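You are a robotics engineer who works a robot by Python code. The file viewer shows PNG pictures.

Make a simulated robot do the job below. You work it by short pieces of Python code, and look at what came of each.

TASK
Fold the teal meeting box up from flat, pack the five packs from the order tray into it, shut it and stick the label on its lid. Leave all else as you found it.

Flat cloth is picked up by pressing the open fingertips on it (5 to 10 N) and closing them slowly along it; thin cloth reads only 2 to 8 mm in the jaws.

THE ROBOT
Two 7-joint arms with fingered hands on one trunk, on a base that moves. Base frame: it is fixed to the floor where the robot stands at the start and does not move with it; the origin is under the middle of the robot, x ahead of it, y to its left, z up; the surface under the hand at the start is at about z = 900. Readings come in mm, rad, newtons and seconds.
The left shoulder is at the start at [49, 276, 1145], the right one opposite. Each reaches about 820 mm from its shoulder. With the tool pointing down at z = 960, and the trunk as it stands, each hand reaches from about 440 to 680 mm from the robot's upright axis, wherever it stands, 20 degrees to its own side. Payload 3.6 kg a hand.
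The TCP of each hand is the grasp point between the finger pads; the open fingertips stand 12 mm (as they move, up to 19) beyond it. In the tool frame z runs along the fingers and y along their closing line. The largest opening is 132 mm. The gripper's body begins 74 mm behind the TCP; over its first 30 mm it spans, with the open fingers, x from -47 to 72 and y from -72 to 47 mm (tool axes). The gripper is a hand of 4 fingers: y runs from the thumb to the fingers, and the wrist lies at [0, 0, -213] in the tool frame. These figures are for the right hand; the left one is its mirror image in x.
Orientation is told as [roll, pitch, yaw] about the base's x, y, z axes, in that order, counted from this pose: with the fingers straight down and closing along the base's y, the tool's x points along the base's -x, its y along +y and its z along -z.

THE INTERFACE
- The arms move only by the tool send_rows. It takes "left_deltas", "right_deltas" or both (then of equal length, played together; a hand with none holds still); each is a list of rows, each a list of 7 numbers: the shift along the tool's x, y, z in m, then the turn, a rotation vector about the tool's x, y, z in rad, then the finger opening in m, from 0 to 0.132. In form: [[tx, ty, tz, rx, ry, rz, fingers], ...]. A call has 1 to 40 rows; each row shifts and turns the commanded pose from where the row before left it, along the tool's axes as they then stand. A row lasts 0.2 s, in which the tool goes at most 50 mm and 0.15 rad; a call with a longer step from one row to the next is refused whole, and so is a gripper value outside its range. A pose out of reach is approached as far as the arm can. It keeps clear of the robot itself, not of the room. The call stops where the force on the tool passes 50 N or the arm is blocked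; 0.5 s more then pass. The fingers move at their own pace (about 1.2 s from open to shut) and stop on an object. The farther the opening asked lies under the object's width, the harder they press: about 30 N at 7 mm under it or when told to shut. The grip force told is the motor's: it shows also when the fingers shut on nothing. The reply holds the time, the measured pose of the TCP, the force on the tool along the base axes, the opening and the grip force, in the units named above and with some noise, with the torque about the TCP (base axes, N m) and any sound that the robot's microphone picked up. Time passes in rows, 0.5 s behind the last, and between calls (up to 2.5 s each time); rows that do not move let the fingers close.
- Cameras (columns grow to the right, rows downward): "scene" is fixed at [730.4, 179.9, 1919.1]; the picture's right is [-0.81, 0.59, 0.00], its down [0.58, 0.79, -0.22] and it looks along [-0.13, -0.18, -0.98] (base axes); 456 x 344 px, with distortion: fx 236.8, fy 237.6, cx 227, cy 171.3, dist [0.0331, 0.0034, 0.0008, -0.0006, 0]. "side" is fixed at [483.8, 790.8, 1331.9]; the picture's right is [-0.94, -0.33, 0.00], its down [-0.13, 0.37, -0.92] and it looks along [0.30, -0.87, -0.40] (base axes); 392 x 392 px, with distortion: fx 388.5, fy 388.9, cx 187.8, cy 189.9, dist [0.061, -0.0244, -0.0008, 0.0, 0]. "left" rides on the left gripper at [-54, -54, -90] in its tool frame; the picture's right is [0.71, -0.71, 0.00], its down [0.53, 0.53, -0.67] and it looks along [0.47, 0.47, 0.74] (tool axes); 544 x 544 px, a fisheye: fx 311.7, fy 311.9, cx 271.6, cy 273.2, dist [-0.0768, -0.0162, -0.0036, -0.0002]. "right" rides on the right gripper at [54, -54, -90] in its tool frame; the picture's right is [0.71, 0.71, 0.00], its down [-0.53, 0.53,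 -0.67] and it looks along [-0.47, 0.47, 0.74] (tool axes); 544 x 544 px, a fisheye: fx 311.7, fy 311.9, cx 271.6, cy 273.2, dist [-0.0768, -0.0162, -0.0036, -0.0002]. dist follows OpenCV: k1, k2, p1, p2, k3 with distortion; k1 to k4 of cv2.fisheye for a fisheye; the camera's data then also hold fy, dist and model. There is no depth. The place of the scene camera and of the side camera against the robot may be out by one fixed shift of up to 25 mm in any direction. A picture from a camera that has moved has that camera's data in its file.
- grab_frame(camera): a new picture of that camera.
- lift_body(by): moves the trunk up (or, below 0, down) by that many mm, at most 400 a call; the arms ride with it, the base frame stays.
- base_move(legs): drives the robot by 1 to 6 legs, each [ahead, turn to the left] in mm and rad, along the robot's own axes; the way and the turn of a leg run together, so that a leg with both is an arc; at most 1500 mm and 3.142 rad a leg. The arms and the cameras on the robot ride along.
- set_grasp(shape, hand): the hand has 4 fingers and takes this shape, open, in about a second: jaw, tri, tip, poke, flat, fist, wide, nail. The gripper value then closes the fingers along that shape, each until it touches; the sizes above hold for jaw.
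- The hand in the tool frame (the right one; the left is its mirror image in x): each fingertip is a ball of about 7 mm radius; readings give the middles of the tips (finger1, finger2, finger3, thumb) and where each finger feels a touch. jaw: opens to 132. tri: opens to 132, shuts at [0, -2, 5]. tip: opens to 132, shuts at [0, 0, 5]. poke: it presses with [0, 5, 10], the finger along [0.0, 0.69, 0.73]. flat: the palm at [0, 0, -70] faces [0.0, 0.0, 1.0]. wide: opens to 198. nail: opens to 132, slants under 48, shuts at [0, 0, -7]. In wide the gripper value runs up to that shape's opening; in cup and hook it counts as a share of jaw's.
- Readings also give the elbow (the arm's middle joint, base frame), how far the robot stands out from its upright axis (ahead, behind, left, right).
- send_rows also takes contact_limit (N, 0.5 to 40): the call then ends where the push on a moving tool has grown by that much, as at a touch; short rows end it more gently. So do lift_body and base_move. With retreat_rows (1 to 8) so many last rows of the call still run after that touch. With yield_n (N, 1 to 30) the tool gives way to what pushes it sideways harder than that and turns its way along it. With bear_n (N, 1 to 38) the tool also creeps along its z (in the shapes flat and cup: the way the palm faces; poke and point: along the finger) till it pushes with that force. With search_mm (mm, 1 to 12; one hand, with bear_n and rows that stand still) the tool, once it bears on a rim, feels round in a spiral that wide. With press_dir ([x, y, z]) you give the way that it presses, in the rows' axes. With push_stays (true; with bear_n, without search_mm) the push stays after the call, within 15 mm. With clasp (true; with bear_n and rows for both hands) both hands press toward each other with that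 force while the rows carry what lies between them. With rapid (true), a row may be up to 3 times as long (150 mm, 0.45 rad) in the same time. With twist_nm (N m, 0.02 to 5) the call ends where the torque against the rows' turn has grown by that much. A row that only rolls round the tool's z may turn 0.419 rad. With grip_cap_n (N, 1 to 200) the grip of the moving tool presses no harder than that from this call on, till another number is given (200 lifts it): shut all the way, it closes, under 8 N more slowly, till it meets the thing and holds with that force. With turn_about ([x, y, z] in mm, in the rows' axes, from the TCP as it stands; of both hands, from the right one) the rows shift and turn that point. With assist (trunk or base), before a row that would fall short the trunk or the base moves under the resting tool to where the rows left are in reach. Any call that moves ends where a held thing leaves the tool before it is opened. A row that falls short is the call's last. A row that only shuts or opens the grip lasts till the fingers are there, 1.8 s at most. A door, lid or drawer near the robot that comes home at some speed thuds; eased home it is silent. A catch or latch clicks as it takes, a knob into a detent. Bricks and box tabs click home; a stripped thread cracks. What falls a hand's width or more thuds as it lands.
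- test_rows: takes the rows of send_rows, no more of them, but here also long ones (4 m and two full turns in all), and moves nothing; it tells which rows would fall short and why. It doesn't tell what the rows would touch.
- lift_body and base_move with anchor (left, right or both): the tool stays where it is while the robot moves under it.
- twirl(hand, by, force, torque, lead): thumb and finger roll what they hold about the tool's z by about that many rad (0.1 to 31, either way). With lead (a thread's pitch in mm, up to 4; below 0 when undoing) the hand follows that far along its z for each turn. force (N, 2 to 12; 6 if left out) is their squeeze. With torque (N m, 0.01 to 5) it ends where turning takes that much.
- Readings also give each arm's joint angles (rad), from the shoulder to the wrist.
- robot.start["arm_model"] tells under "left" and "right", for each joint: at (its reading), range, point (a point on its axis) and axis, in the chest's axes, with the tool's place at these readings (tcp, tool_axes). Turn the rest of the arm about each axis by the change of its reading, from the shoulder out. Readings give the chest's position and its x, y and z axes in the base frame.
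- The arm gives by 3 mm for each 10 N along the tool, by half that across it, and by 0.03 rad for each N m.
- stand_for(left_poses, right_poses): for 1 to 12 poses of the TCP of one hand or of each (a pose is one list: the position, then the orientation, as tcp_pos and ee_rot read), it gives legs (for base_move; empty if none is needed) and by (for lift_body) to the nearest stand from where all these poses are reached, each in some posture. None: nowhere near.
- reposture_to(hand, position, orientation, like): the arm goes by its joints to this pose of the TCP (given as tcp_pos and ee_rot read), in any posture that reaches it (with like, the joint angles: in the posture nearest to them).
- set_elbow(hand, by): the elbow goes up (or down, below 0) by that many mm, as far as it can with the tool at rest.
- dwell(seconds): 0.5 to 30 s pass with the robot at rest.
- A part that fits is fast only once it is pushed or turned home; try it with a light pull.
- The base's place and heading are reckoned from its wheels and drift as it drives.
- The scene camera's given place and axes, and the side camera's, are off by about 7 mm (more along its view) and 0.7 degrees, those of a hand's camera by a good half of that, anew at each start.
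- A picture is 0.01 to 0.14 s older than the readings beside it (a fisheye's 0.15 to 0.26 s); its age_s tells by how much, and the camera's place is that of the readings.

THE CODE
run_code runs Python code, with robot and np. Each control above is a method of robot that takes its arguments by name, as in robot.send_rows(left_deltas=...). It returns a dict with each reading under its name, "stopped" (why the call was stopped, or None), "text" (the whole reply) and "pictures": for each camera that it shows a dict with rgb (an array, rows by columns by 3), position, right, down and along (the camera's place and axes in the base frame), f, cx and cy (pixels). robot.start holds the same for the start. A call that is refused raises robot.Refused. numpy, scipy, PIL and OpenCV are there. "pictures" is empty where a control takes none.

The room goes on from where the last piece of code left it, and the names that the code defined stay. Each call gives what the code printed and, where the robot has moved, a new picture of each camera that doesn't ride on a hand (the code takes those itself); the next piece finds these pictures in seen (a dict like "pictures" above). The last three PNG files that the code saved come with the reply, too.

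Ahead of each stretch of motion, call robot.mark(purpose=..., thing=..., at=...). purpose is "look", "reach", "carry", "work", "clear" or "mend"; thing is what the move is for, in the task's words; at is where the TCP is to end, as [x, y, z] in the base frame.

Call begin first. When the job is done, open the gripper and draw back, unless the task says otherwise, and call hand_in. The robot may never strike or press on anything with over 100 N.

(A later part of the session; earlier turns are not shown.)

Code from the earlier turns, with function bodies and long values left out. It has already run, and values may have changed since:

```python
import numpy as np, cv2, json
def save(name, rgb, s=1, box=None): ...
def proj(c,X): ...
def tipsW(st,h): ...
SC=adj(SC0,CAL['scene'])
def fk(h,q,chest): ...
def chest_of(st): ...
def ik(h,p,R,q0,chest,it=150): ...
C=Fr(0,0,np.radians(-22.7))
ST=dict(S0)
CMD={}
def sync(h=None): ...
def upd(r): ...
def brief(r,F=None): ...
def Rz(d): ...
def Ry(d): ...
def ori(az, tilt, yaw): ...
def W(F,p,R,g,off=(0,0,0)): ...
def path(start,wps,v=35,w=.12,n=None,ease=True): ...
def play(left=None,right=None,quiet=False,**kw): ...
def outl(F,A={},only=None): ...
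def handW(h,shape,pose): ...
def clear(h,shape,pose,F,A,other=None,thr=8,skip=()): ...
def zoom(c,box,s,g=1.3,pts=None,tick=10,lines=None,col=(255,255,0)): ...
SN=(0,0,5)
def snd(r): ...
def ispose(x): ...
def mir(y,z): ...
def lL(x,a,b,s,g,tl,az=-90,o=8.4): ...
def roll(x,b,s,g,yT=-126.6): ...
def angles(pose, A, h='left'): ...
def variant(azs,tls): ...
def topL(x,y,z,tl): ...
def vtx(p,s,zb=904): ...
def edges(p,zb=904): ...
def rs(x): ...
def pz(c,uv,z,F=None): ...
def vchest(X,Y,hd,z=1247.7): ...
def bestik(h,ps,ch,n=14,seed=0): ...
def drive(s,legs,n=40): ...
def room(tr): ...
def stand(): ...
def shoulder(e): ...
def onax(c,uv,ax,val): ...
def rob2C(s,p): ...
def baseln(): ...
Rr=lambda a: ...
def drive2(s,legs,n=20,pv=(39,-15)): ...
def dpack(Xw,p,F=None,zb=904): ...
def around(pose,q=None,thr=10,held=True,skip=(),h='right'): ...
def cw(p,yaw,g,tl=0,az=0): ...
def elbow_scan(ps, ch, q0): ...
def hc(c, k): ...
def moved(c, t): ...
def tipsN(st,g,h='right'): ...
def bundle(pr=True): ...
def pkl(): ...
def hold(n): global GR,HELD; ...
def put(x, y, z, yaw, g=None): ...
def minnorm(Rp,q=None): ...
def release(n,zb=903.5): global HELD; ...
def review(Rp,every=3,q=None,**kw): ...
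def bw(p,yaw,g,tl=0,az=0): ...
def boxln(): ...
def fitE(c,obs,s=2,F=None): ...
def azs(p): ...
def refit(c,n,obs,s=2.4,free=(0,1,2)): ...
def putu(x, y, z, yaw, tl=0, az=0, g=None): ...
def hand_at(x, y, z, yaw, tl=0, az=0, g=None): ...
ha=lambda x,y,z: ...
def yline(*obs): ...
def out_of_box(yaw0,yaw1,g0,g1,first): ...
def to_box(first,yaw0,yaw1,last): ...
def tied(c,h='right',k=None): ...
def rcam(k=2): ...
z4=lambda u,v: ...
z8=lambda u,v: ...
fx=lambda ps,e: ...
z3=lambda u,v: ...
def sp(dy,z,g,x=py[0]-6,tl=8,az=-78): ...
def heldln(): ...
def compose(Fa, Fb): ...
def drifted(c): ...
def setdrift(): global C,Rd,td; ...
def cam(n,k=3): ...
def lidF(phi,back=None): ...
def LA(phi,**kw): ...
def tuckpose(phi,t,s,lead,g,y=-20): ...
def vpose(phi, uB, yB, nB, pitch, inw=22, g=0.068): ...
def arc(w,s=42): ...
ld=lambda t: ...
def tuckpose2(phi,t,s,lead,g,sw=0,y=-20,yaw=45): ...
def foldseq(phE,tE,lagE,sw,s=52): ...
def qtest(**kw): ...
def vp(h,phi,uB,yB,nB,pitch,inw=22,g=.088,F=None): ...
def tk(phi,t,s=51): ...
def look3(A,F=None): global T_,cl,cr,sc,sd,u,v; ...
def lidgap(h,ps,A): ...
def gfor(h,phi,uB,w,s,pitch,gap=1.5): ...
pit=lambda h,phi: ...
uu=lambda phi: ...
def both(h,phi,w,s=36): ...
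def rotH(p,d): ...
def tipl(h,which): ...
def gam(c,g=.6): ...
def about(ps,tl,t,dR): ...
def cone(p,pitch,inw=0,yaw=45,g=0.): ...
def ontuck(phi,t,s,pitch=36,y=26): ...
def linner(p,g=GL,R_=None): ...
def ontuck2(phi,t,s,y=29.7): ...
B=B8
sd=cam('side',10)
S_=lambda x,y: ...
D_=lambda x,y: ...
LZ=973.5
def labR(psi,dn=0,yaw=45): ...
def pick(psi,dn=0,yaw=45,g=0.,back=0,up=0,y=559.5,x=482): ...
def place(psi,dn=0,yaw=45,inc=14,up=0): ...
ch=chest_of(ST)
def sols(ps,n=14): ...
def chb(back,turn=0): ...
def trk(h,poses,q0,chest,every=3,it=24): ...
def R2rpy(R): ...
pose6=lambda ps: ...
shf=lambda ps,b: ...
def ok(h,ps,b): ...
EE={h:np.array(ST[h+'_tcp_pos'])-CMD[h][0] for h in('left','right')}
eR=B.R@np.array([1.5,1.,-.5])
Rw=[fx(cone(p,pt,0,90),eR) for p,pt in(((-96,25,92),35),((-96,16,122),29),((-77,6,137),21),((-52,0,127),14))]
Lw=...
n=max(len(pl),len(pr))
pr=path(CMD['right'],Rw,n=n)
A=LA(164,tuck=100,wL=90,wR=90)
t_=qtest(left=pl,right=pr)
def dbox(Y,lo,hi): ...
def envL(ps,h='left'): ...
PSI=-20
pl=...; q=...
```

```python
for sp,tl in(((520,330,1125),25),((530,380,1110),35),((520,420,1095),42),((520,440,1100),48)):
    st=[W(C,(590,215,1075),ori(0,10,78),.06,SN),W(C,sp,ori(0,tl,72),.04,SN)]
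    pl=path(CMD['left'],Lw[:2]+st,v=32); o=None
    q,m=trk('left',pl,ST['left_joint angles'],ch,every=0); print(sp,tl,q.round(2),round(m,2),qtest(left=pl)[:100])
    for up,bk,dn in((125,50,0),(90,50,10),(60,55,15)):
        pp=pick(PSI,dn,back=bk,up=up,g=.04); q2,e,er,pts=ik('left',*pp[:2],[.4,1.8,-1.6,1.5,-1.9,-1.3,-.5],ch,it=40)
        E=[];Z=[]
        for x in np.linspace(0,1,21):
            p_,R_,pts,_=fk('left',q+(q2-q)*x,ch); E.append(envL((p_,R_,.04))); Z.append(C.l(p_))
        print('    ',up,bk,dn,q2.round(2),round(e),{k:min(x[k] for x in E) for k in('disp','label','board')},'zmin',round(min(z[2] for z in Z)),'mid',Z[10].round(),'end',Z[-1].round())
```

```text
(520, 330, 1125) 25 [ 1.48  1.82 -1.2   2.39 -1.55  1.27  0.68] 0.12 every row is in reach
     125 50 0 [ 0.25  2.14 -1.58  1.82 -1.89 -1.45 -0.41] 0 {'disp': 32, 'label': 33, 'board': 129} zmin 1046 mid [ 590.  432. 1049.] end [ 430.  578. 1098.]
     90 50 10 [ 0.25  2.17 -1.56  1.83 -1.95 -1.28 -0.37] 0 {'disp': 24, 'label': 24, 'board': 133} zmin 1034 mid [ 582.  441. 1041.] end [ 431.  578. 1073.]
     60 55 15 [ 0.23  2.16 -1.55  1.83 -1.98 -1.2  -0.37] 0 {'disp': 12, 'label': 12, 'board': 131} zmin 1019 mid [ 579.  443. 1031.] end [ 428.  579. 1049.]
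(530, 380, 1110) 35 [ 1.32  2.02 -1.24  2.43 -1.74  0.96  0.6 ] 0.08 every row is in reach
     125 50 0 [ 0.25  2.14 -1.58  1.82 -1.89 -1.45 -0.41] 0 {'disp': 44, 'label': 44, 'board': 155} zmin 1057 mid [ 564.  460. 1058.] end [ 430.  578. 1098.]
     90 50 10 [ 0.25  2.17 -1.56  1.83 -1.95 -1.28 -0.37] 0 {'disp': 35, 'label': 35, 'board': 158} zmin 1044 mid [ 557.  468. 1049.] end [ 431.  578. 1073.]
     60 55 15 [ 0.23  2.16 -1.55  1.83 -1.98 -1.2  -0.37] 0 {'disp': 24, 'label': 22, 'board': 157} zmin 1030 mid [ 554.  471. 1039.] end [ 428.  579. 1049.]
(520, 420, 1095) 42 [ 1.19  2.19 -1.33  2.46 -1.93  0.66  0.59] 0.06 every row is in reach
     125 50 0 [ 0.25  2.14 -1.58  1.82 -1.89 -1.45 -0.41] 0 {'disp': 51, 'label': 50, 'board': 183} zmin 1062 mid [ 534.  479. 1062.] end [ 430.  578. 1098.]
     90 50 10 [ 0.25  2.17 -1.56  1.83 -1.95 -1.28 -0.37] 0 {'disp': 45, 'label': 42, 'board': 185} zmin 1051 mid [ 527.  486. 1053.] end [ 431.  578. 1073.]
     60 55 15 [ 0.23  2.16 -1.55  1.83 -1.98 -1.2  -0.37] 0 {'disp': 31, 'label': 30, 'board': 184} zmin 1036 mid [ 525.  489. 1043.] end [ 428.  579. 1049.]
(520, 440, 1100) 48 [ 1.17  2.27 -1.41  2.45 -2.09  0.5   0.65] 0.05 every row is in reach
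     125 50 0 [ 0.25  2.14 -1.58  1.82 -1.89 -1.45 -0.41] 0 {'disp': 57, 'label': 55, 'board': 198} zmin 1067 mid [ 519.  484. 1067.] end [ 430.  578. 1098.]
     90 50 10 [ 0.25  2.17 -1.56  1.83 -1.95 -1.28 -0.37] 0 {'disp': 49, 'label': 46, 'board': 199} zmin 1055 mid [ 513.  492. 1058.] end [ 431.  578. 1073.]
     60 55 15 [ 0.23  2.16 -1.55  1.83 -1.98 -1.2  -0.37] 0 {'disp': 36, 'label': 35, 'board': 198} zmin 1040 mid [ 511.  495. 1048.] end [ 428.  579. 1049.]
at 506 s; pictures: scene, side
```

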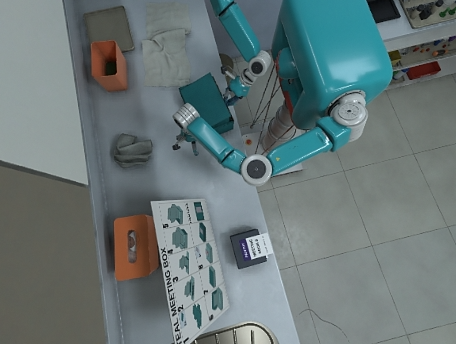

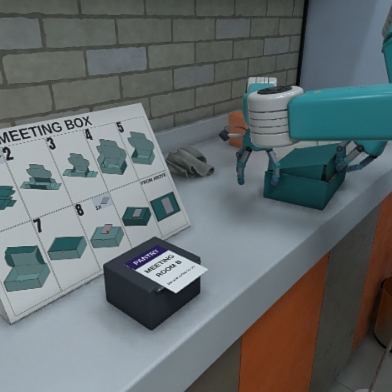

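```python
Lw2=Lw[:2]+[W(C,(590,225,1075),ori(0,12,78),.06,SN),W(C,(535,410,1095),ori(0,40,72),.04,SN)]
pl=path(CMD['left'],Lw2,v=32); n=len(pl); pr=path(CMD['right'],Rw,n=11)
pr+=[fx(cone((-53,0,z),12,0,90),eR) for z in np.linspace(124,108,n-11)]; print(n)
t_=qtest(left=pl,right=pr); print(t_)
if 'every row' in t_:
    robot.mark(purpose='work',thing='lid of the box',at=[float(x) for x in cone((-57,0,82),10,0,90)[0]])
    r=play(left=pl,right=pr,quiet=True); print(r['stopped'],snd(r),r['right_force'] if 'right_force' in r else [k for k in r if 'force' in k])
    if not r['stopped']:
        pd=[fx(cone((-54-3*x,0,108-32*x),12-2*x,0,90),eR) for x in np.linspace(0,1,9)[1:]]
        r=play(right=pd,contact_limit=12); print(r['stopped'],snd(r))
    print(B.l(tipsW(ST,'right')).round(1))
    A9=LA(180,tuck=90,wL=90,wR=90); look3(A9)
```

```text
15
every row is in reach
None None ['left_contact_force', 'left_grasp_force', 'right_contact_force', 'right_grasp_force']
t 512.0 stopped: None
left pos [ 533.9  410.5 1097.2] err [ 2.1  0.5 -1.6] rerr [ 0.     0.005 -0.002] F [ 0.4 -0.2 -0.2] w 40.1 0.0 q [ 0.85  2.14 -0.96  2.4  -1.84  0.68  0.61] elb [ 151.  535. 1359.]
right pos [522.1 -54.6 985.3] err [1.9 1.8 1.9] rerr [-0.002 -0.001 -0.002] F [0.5 0.6 4.1] w 0.0 12.1 q [ 1.83  0.52 -1.7   1.9  -1.58  1.12  1.54] elb [ 472. -327. 1314.]
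  > right joints allow a turn about the tool's z of: [1.396, -4.538]
None None
[[-56.2  -5.8  78. ]
 [-61.1   0.4  77.4]
 [-56.1   6.2  77.3]
 [-51.6  -0.2  78.7]]
at 512 s; pictures: scene, side, a.png, b.png, c.png
```

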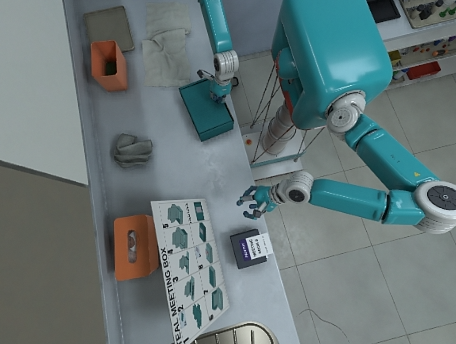

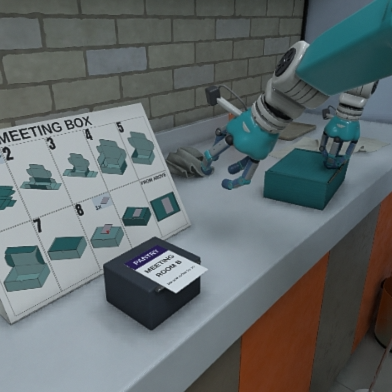

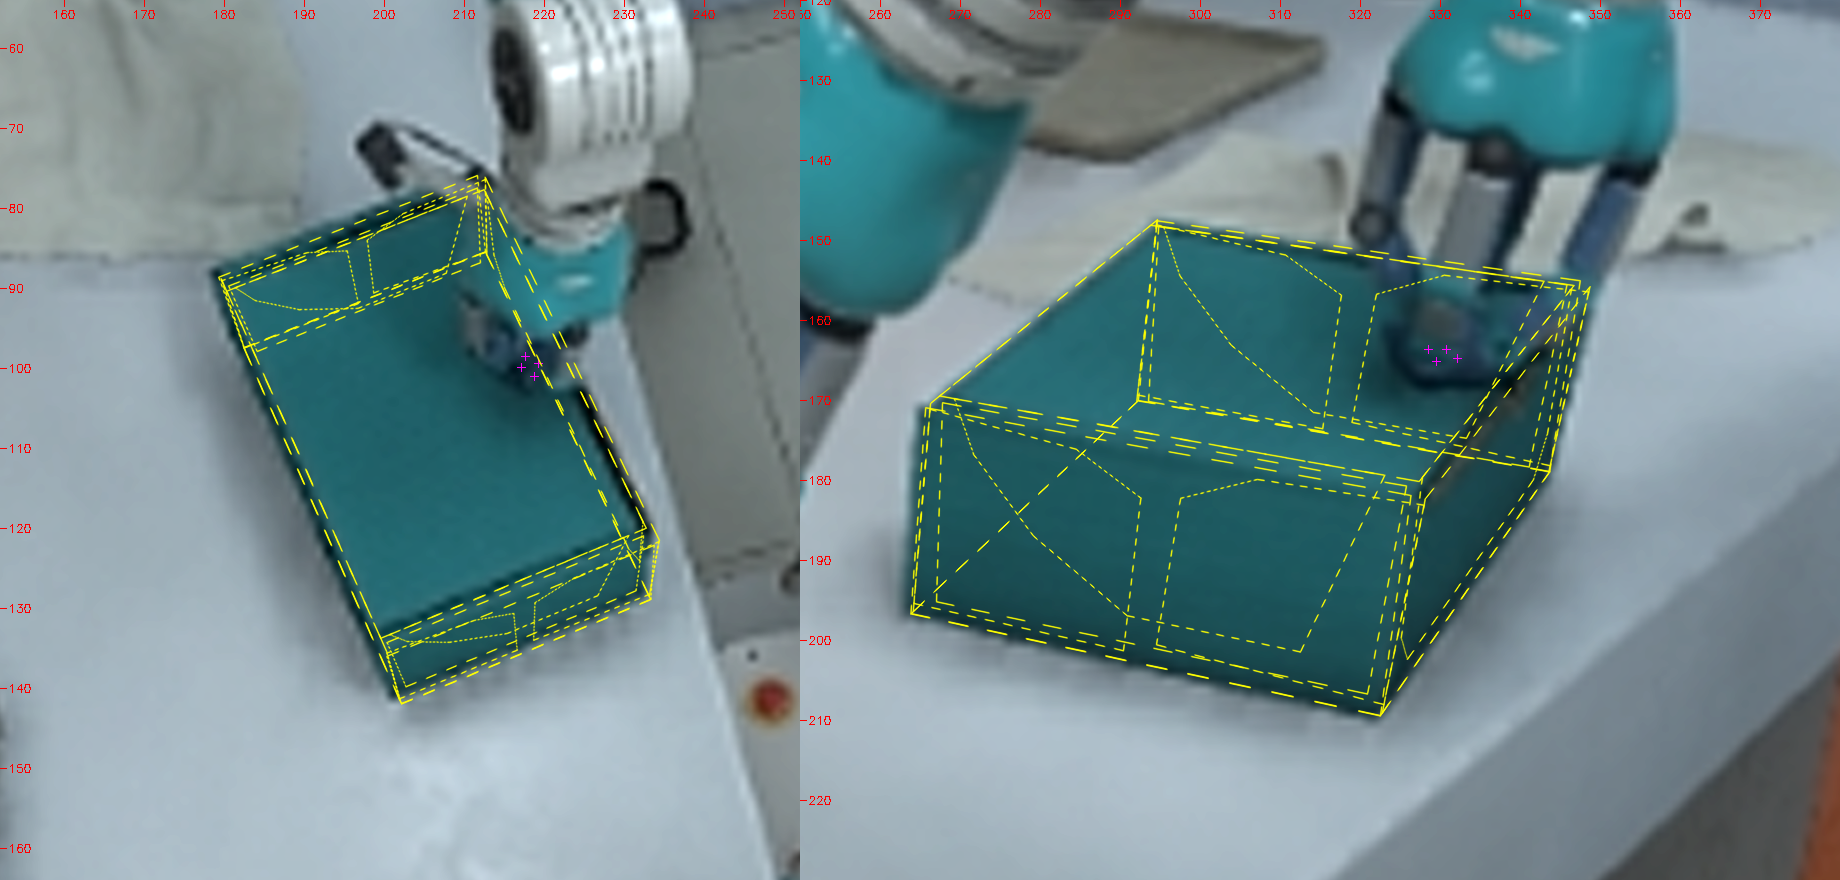

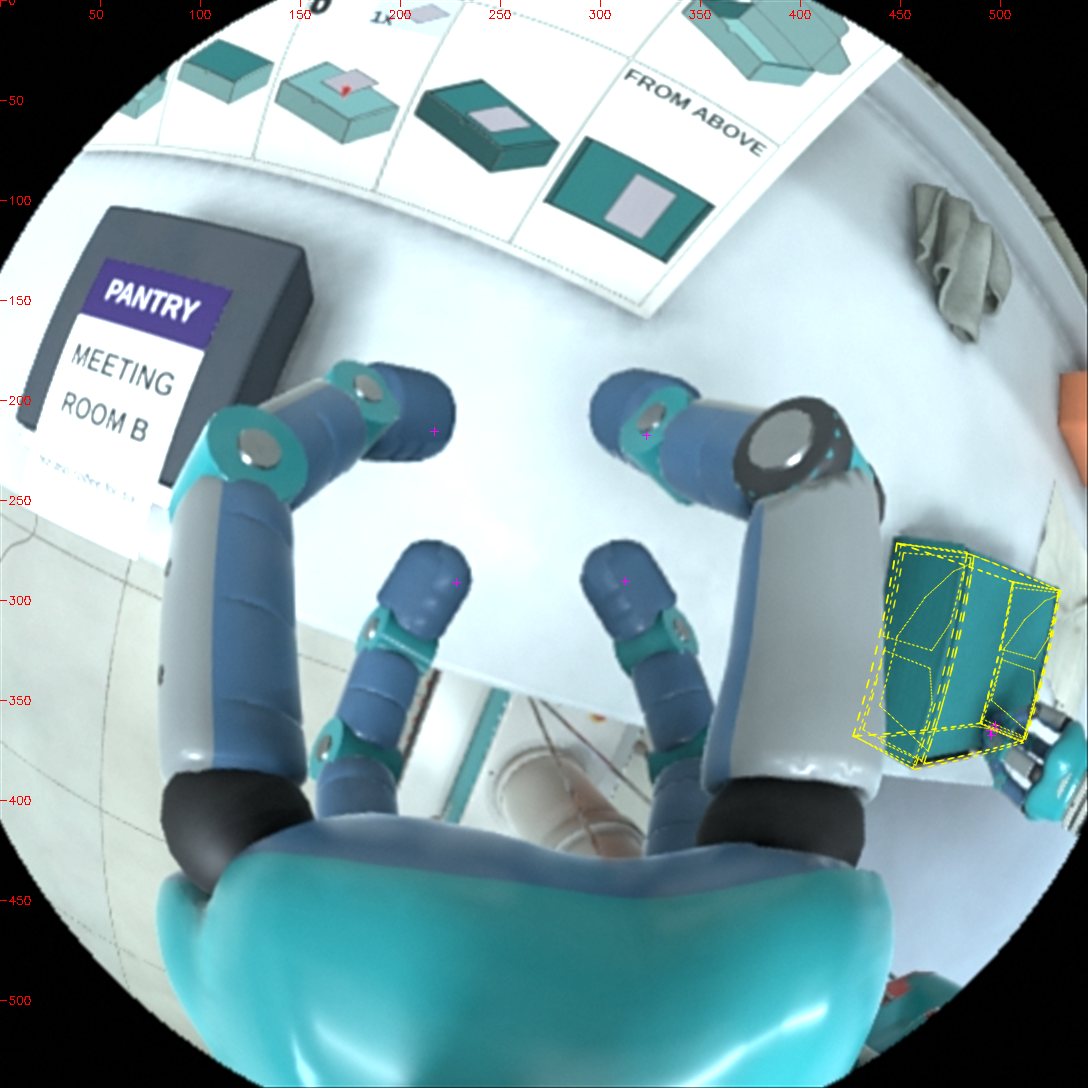

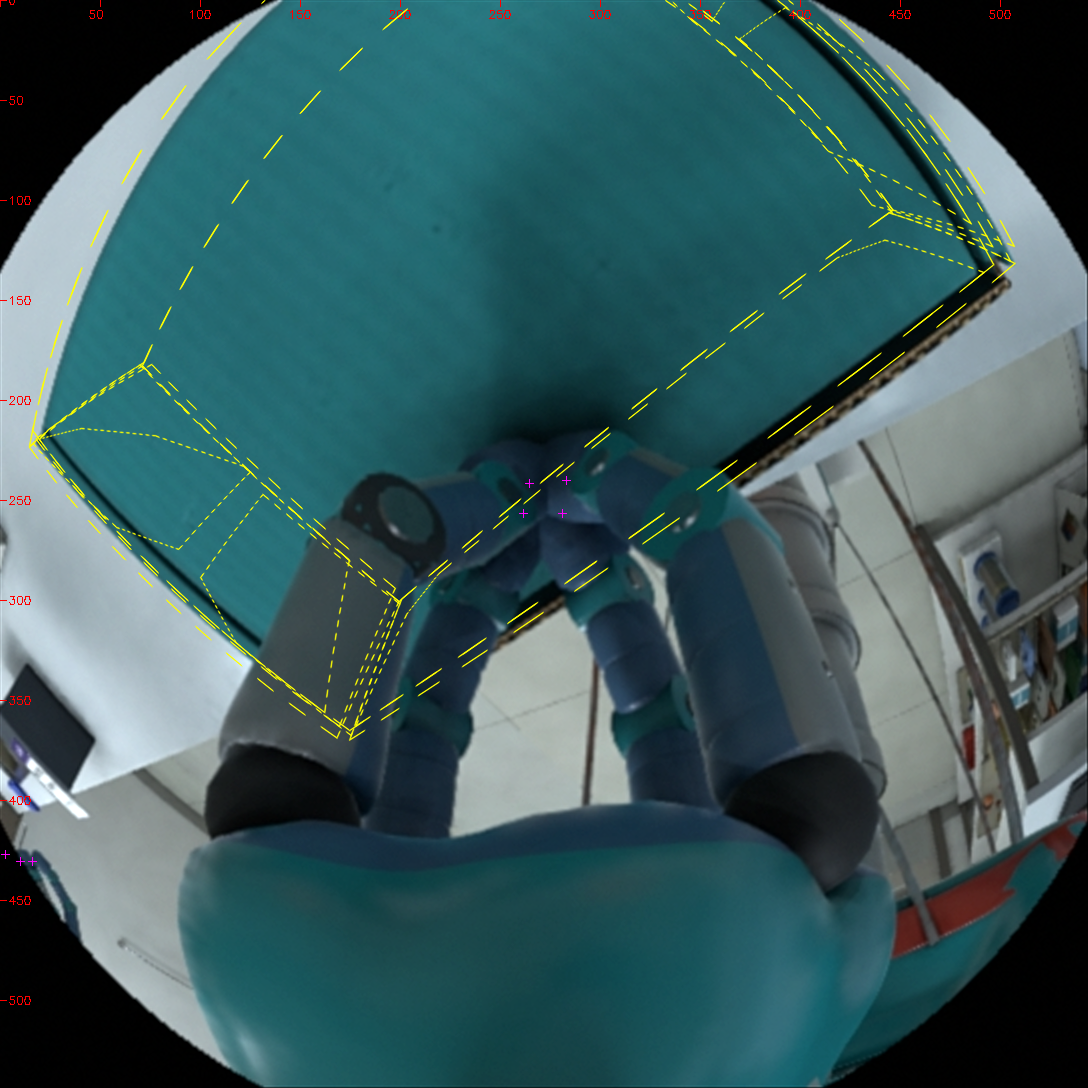

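```python
cl=cam('left',4)
# view of the board rectified onto its own plane
o_=C.w([679,328,900]); ey=C.R@np.array([0,1.,0]); eu=C.R@(np.array([144,6,260.])/np.linalg.norm([144,6,260]))
aa,bb=np.meshgrid(np.arange(290,-5,-.25),np.arange(150,0,-.25))
P_=o_+aa[...,None]*ey+bb[...,None]*eu
uv=proj(cl,P_.reshape(-1,3)).reshape(*aa.shape,2).astype(np.float32)
import cv2
im=cv2.remap(np.asarray(cl['rgb']).astype(np.uint8),uv[...,0],uv[...,1],cv2.INTER_CUBIC)
save('a.png',im); print(im.shape)
```

```text
(600, 1180, 3)
at 512 s; pictures: a.png
```

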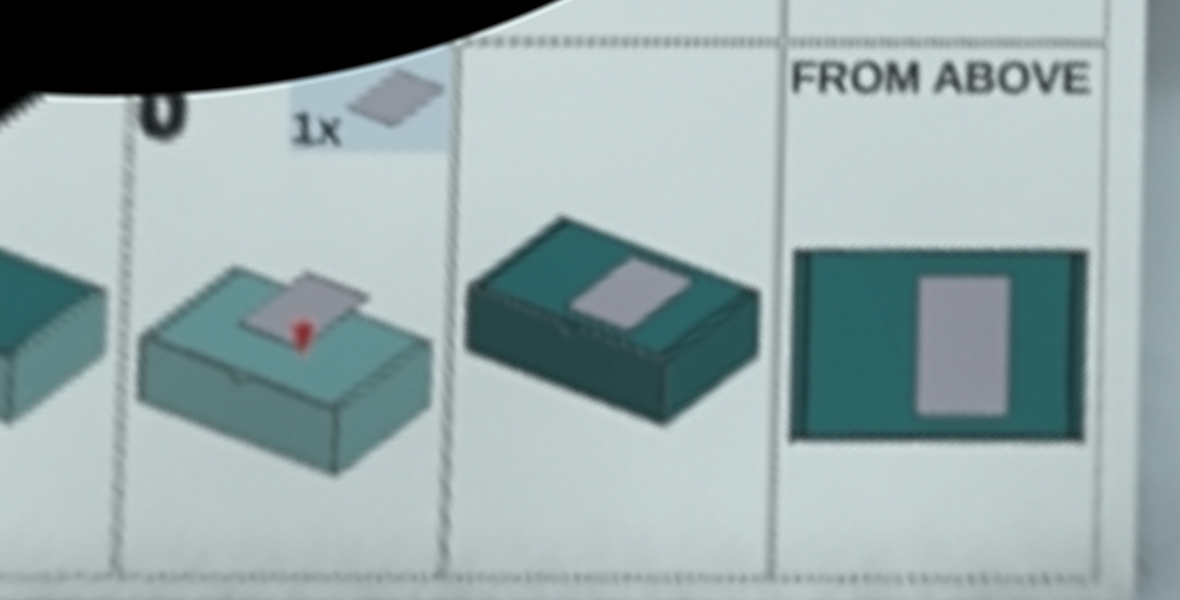

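```python
r=play(right=[CMD['right']]*4,bear_n=10); print(r['stopped'],snd(r)); z1=B.l(tipsW(r,'right'))[:,2].mean(); print('tips z',z1.round(1))
sync('right'); CMD['right']=(CMD['right'][0],CMD['right'][1],0.)
Rw=[fx(cone((-55,-2,96),10,2,90),eR),fx(cone((-10,-35,140),12,14,90),eR),fx(cone((35,-70,160),12,24,90),eR)]
pr=path(CMD['right'],Rw,v=28); t_=qtest(right=pr); print(t_)
if 'every row' in t_:
    robot.mark(purpose='clear',thing='lid of the box',at=[float(x) for x in pr[-1][0]])
    r=play(right=pr+pr[-1:]); print(r['stopped'],snd(r))
    look3(LA(181,tuck=88,wL=90,wR=90)); save('b.png',zoom(gam(sd,.7),(255,130,365,220),10))
```

```text
t 513.0 stopped: None
left pos [ 532.6  409.5 1098.3] err [ 0.8 -0.5 -0.5] rerr [ 0.     0.005 -0.002] F [-0.   0.9  0.3] w 40.1 0.1 q [ 0.85  2.14 -0.96  2.4  -1.84  0.68  0.61] elb [ 151.  535. 1359.]
right pos [522.  -54.4 985.1] err [1.8 2.  1.7] rerr [-0.002 -0.006 -0.003] F [ 0.1 -2.5 10.8] w 0.0 12.5 q [ 1.83  0.52 -1.7   1.89 -1.59  1.12  1.54] elb [ 472. -327. 1314.]
  > left_mean force: [-0.16, -0.07, -0.14]
  > right_mean force: [0.13, -2.05, 9.18]
  > right joints allow a turn about the tool's z of: [1.396, -4.538]
None None
tips z 77.7
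every row is in reach
t 515.0 stopped: None
left pos [ 534.1  410.8 1098. ] err [ 2.3  0.8 -0.8] rerr [ 0.     0.005 -0.002] F [-0.2  0.6 -0.8] w 40.1 0.1 q [ 0.85  2.14 -0.96  2.4  -1.84  0.68  0.61] elb [ 151.  535. 1359.]
right pos [ 624.  -110.1 1064. ] err [ 0.7  1.1 -3. ] rerr [0.    0.005 0.002] F [-0.8  1.2  0.3] w 0.0 12.0 q [ 1.62  0.88 -1.45  1.69 -1.27  0.99  0.83] elb [ 442. -445. 1286.]
  > right joints allow a turn about the tool's z of: [3.142, -3.84]
None None
at 515 s; pictures: scene, side, a.png, c.png, b.png
```

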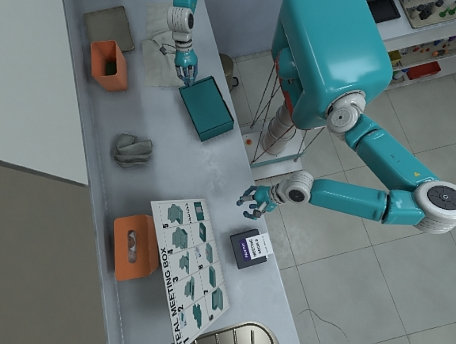

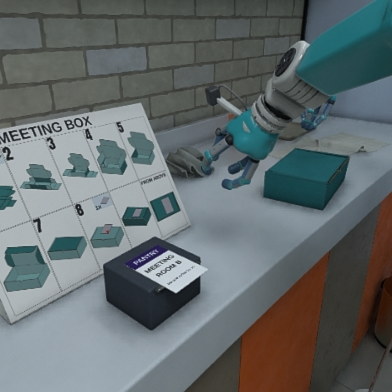

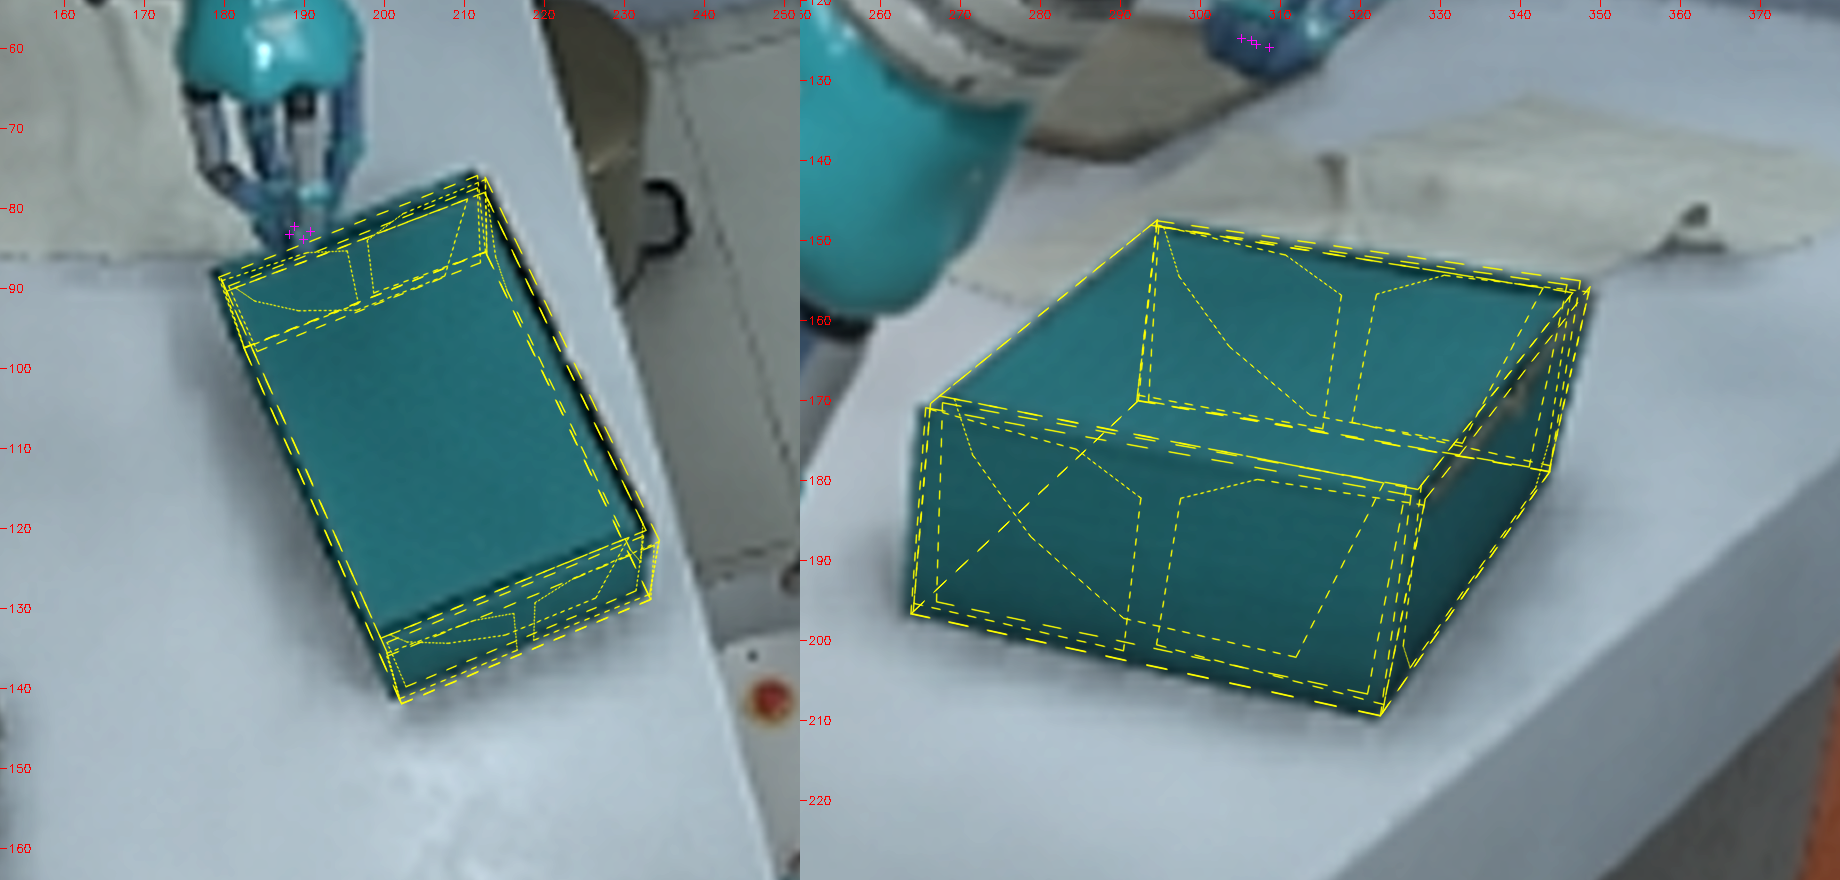

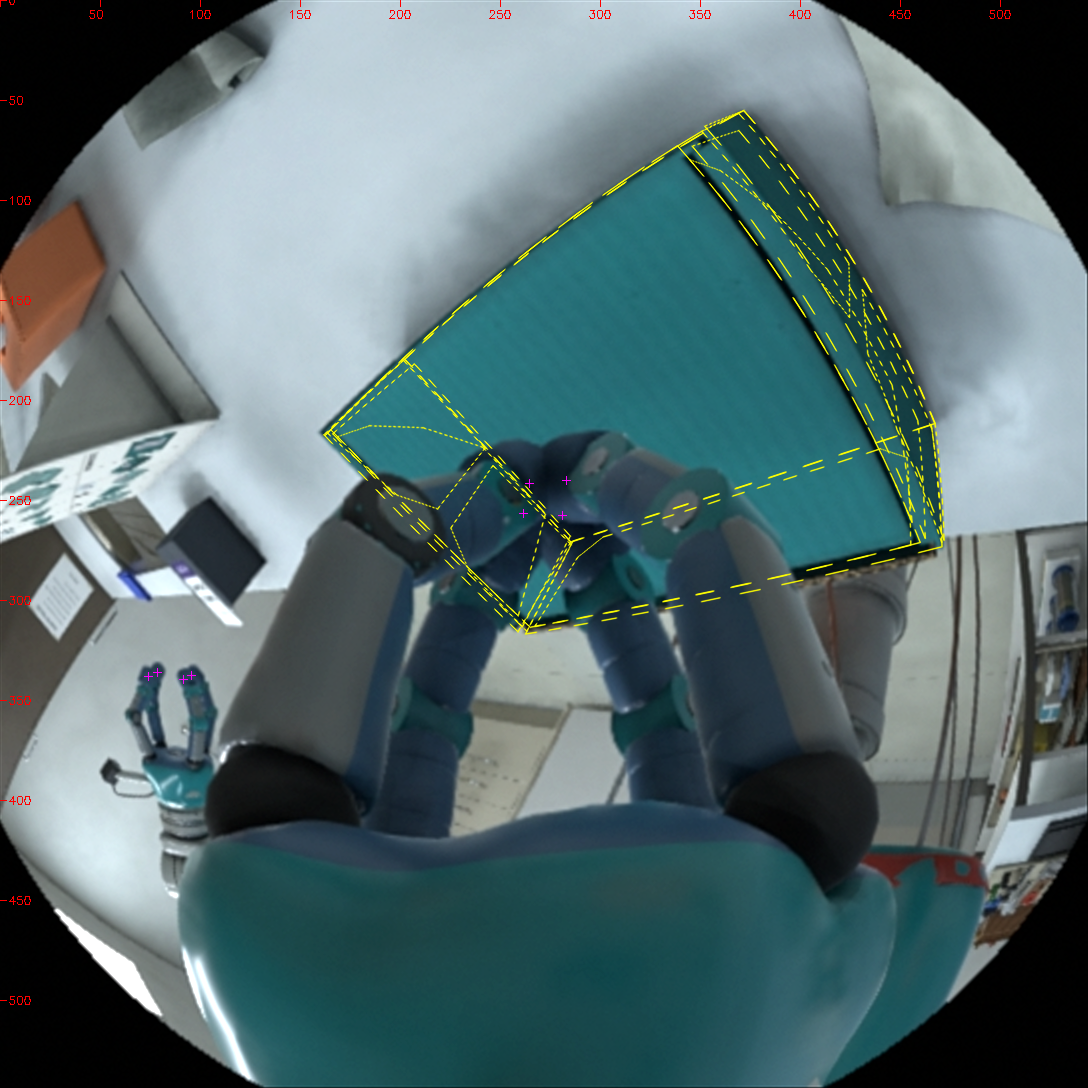

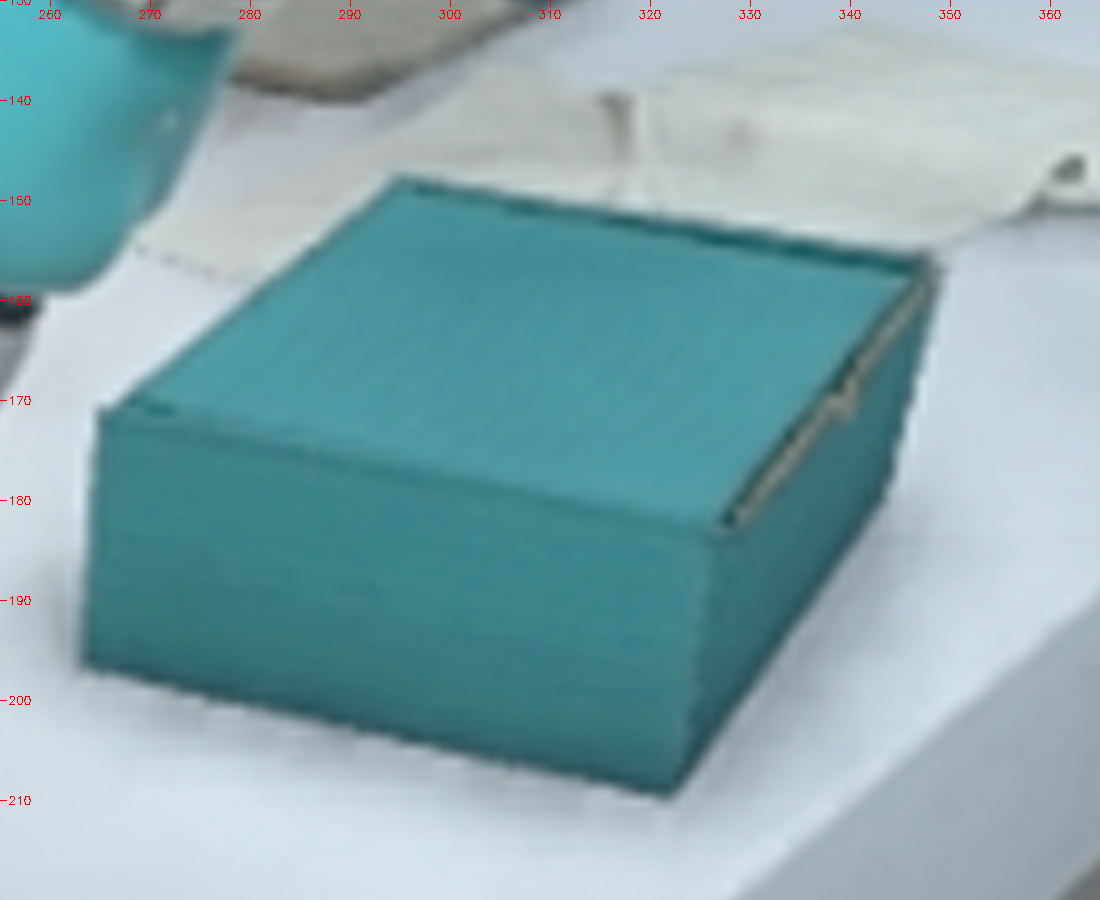

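```python
lidz=lambda x:73.3+x*.034        # top of the shut lid
def place(psi,inc=13,up=0,g=0.,y=-20,back=0,xp=13):
    R_=Ry(inc)@labR(psi); far=np.array([56.2,y,lidz(56)+.5]); L_=112.5-xp
    p=far+Ry(inc)@np.array([-L_,0,0])+[0,0,up]-back*R_[:,2]
    return W(B,p,R_,g,SN)
print(Ry(13)@np.array([1.,0,0]))
AS=LA(182,tuck=86,wL=90,wR=90)
for psi in(-15,-20,-25,-30):
    print(psi,[ok('left',p,0) for p in(pick(psi,12,back=55,up=70),pick(psi,0,back=40),pick(psi,0),pick(psi,0,up=35,back=10),place(psi,14),place(psi,10,up=25),place(psi,14,back=35))])
for inc in(10,12,14,16):
    print(inc,B.l(place(-20,inc)[0]).round(),[clear('left','jaw',place(-20,inc,g=g,up=up,back=bk),B,AS,thr=10) for g,up,bk in((0,0,0),(.012,4,0),(.012,4,22))])
print(envL(pick(-20,0)),envL(pick(-20,0,g=.04)))
```

```text
[ 0.974  0.    -0.225]
-15 ['ok', 'ok', 'ok', 'ok', 'ok', 'ok', 'ok']
-20 ['ok', 'ok', 'ok', 'ok', 'ok', 'ok', 'ok']
-25 ['ok', 'ok', 'ok', 'ok', 'ok', 'ok', 'ok']
-30 ['ok', '[]/-100.0', '[]/-100.0', 'ok', 'ok', 'ok', 'ok']
10 [-46. -18.  94.] [{'front': (-2, 'f1'), 'lid': (1, 'f1'), 'tuck': (2, 'f1')}, {'front': (-1, 'f1'), 'lid': (0, 'f1'), 'tuck': (1, 'f1')}, {'front': (5, 'f1'), 'lid': (10, 'f1'), 'tuck': (10, 'f1')}]
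12 [-46. -18.  97.] [{'front': (3, 'f1'), 'lid': (5, 'f1'), 'tuck': (6, 'f1')}, {'front': (3, 'f1'), 'lid': (4, 'f1'), 'tuck': (6, 'f1')}, {'front': (9, 'f1')}]
14 [-45. -18. 101.] [{'front': (8, 'f1'), 'lid': (10, 'f1')}, {'front': (8, 'f1'), 'lid': (9, 'f1')}, {}]
16 [-44. -18. 104.] [{}, {}, {}]
{'disp': 4, 'label': -4, 'board': 197, 'counter': 46, 'box': 480} {'disp': -1, 'label': 10, 'board': 186, 'counter': 33, 'box': 468}
at 515 s; pictures: scene, side
```

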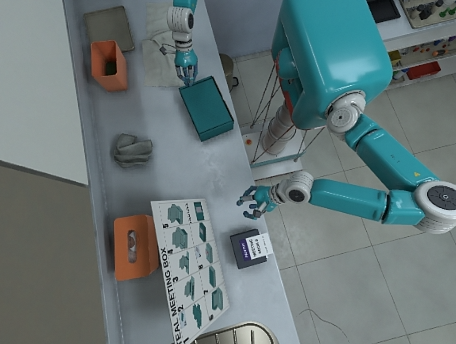

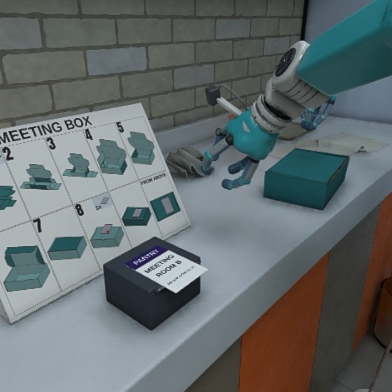

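```python
q=np.array(ST['left_joint angles']); ch=chest_of(ST)
pp=pick(PSI,12,back=55,up=68,g=.04,x=480.5); q2,e,er,pts=ik('left',*pp[:2],[.3,2.1,-1.5,1.8,-1.95,-1.2,-.4],ch,it=20); print(q2.round(2),e,er)
E=[]
for x in np.linspace(0,1,21):
    p_,R_,pts,_=fk('left',q+(q2-q)*x,ch); E.append(envL((p_,R_,.04)))
    if round(x*20)%4==0: print(C.l(p_).round(),C.l(pts[3]).round())
mn={k:min(x[k] for x in E) for k in E[0]}; print(mn)
if min(mn.values())>22:
    robot.mark(purpose='reach',thing='label',at=[float(x) for x in pp[0]])
    try:
        r=upd(robot.reposture_to(hand='left',position=[float(x) for x in pp[0]],orientation=[float(x) for x in R2rpy(pp[1])],like=[float(x) for x in q2]))
        CMD['left']=pp; brief(r); print(snd(r))
    except robot.Refused as ex: print('refused',ex)
```

```text
[ 0.24  2.15 -1.57  1.82 -1.96 -1.26 -0.39] 1.1368683772161603e-13 1.7212475264362158e-16
[ 533.  411. 1100.] [ 152.  534. 1358.]
[ 549.  430. 1072.] [ 155.  534. 1357.]
[ 548.  463. 1051.] [ 158.  535. 1356.]
[ 527.  505. 1039.] [ 160.  535. 1355.]
[ 485.  546. 1039.] [ 161.  536. 1355.]
[ 425.  580. 1054.] [ 162.  536. 1355.]
{'disp': 31, 'label': 29, 'board': 168, 'counter': 104, 'box': 319}
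t 518.0 stopped: None
left pos [ 426.1  579.7 1054.1] err [0.8 0.1 0.1] rerr [ 0.002 -0.001  0.004] F [ 0.5  0.2 -0.6] w 40.1 0.1 q [ 0.24  2.15 -1.57  1.83 -1.96 -1.26 -0.4 ] elb [ 163.  536. 1359.]
right pos [ 623.9 -110.1 1063.9] err [ 0.6  1.1 -3.1] rerr [-0.     0.003  0.001] F [ 0.1 -0.7 -0.1] w 0.0 11.9 q [ 1.62  0.88 -1.45  1.69 -1.27  0.99  0.83] elb [ 442. -445. 1286.]
None
at 518 s; pictures: scene, side
```

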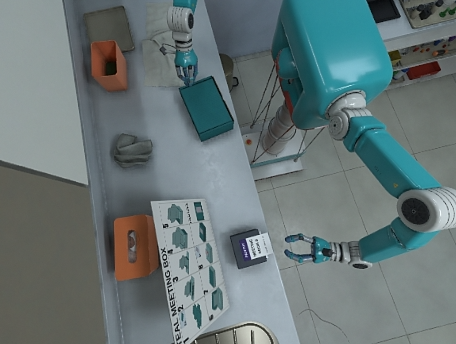

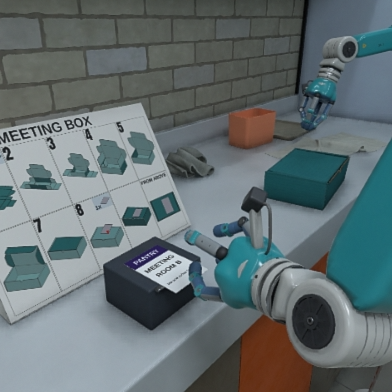

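```python
labC=np.array([[469,520.7,LZ],[469,597.5,LZ],[581.6,598.6,LZ+.7],[581.6,521.8,LZ+.7]])
labln=[C.w(np.r_[labC,labC[:1]])]
print(type(outl(B,AS)),np.shape(outl(B,AS)[0]))
cl=cam('left',3); T_=tipsW(ST,'left'); sd=cam('side',5); sc=cam('scene',5)
save('b.png',zoom(cl,(120,60,420,360),3.5,lines=labln,pts=T_,tick=20))
save('a.png',np.hstack([zoom(sd,(140,200,270,320),7,lines=labln,pts=T_)[:840],zoom(sc,(240,215,320,285),12,lines=labln,pts=T_)[:840]]))
XP=480.5
ap=path(CMD['left'],[pick(PSI,3,back=42,up=12,g=.036,x=XP),pick(PSI,0,back=22,g=.034,x=XP),pick(PSI,0,g=.03,x=XP)],v=25)
def carry(x1=575,x2=560,z=1020):
    return path(pick(PSI,0,x=XP),[pick(PSI,0,up=22,back=12,x=XP),W(C,(500,470,1015),labR(PSI),0.,SN),W(C,(x1,270,z),Ry(4)@labR(PSI+3),0.,SN),W(C,(x2,70,z+8),Rz(8)@Ry(11)@labR(PSI),0.,SN),place(PSI,14,up=22),place(PSI,14,up=0)],v=36)
for x1,x2 in((545,548),(570,560),(590,580)):
    cp=carry(x1,x2); print(x1,len(ap),len(cp),qtest(left=ap+cp))
q,m=trk('left',ap+carry(570,560),ST['left_joint angles'],ch,every=3,it=12)
```

```text
<class 'list'> (5, 3)
545 6 21 left hand would fall short: row 19 (row 19: joint 4, 7 at its end (1 is at the shoulder); short by 12.0 mm and 0.017 rad; another posture of the arm reaches the last pose
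570 6 21 every row is in reach
590 6 22 every row is in reach
   0 [ 426.  579. 1042.] [ 0.24  2.1  -1.58  1.8  -1.95 -1.29 -0.42] m0.47 j2 e0 sw419 elb [ 165.  542. 1342.]
   3 [446. 572. 977.] [ 0.25  1.79 -1.61  1.61 -1.87 -1.43 -0.55] m0.58 j6 e0 sw458 elb [ 187.  567. 1252.]
   6 [468. 565. 989.] [ 0.29  1.81 -1.58  1.64 -1.86 -1.37 -0.55] m0.64 j6 e0 sw452 elb [ 189.  566. 1258.]
   9 [ 494.  475. 1015.] [ 0.36  1.89 -1.52  2.   -1.75 -1.18 -0.8 ] m0.51 j4 e0 sw373 elb [ 187.  561. 1283.]
   12 [ 531.  374. 1018.] [ 0.46  1.78 -1.44  2.26 -1.44 -1.   -1.21] m0.26 j4 e0 sw310 elb [ 208.  565. 1256.]
   15 [ 565.  273. 1020.] [ 0.6   1.51 -1.38  2.4  -0.96 -1.   -1.76] m0.11 j4 e0 sw272 elb [ 262.  556. 1192.]
   18 [ 568.  167. 1026.] [ 0.74  1.12 -1.38  2.48 -0.6  -1.3  -2.19] m0.03 j4 e0 sw251 elb [ 341.  502. 1114.]
   21 [ 554.   61. 1029.] [ 0.83  0.66 -1.37  2.4  -0.49 -1.65 -2.41] m0.11 j4 e0 sw273 elb [ 405.  389. 1047.]
   24 [ 541.  -45. 1027.] [ 0.9   0.26 -1.37  2.15 -0.47 -1.81 -2.48] m0.19 j6 e0 sw338 elb [ 422.  265. 1021.]
   26 [ 537.  -71. 1003.] [ 0.88  0.18 -1.41  2.03 -0.5  -1.79 -2.43] m0.22 j6 e0 sw367 elb [ 414.  242. 1011.]
at 518 s; pictures: scene, side, b.png, a.png
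```

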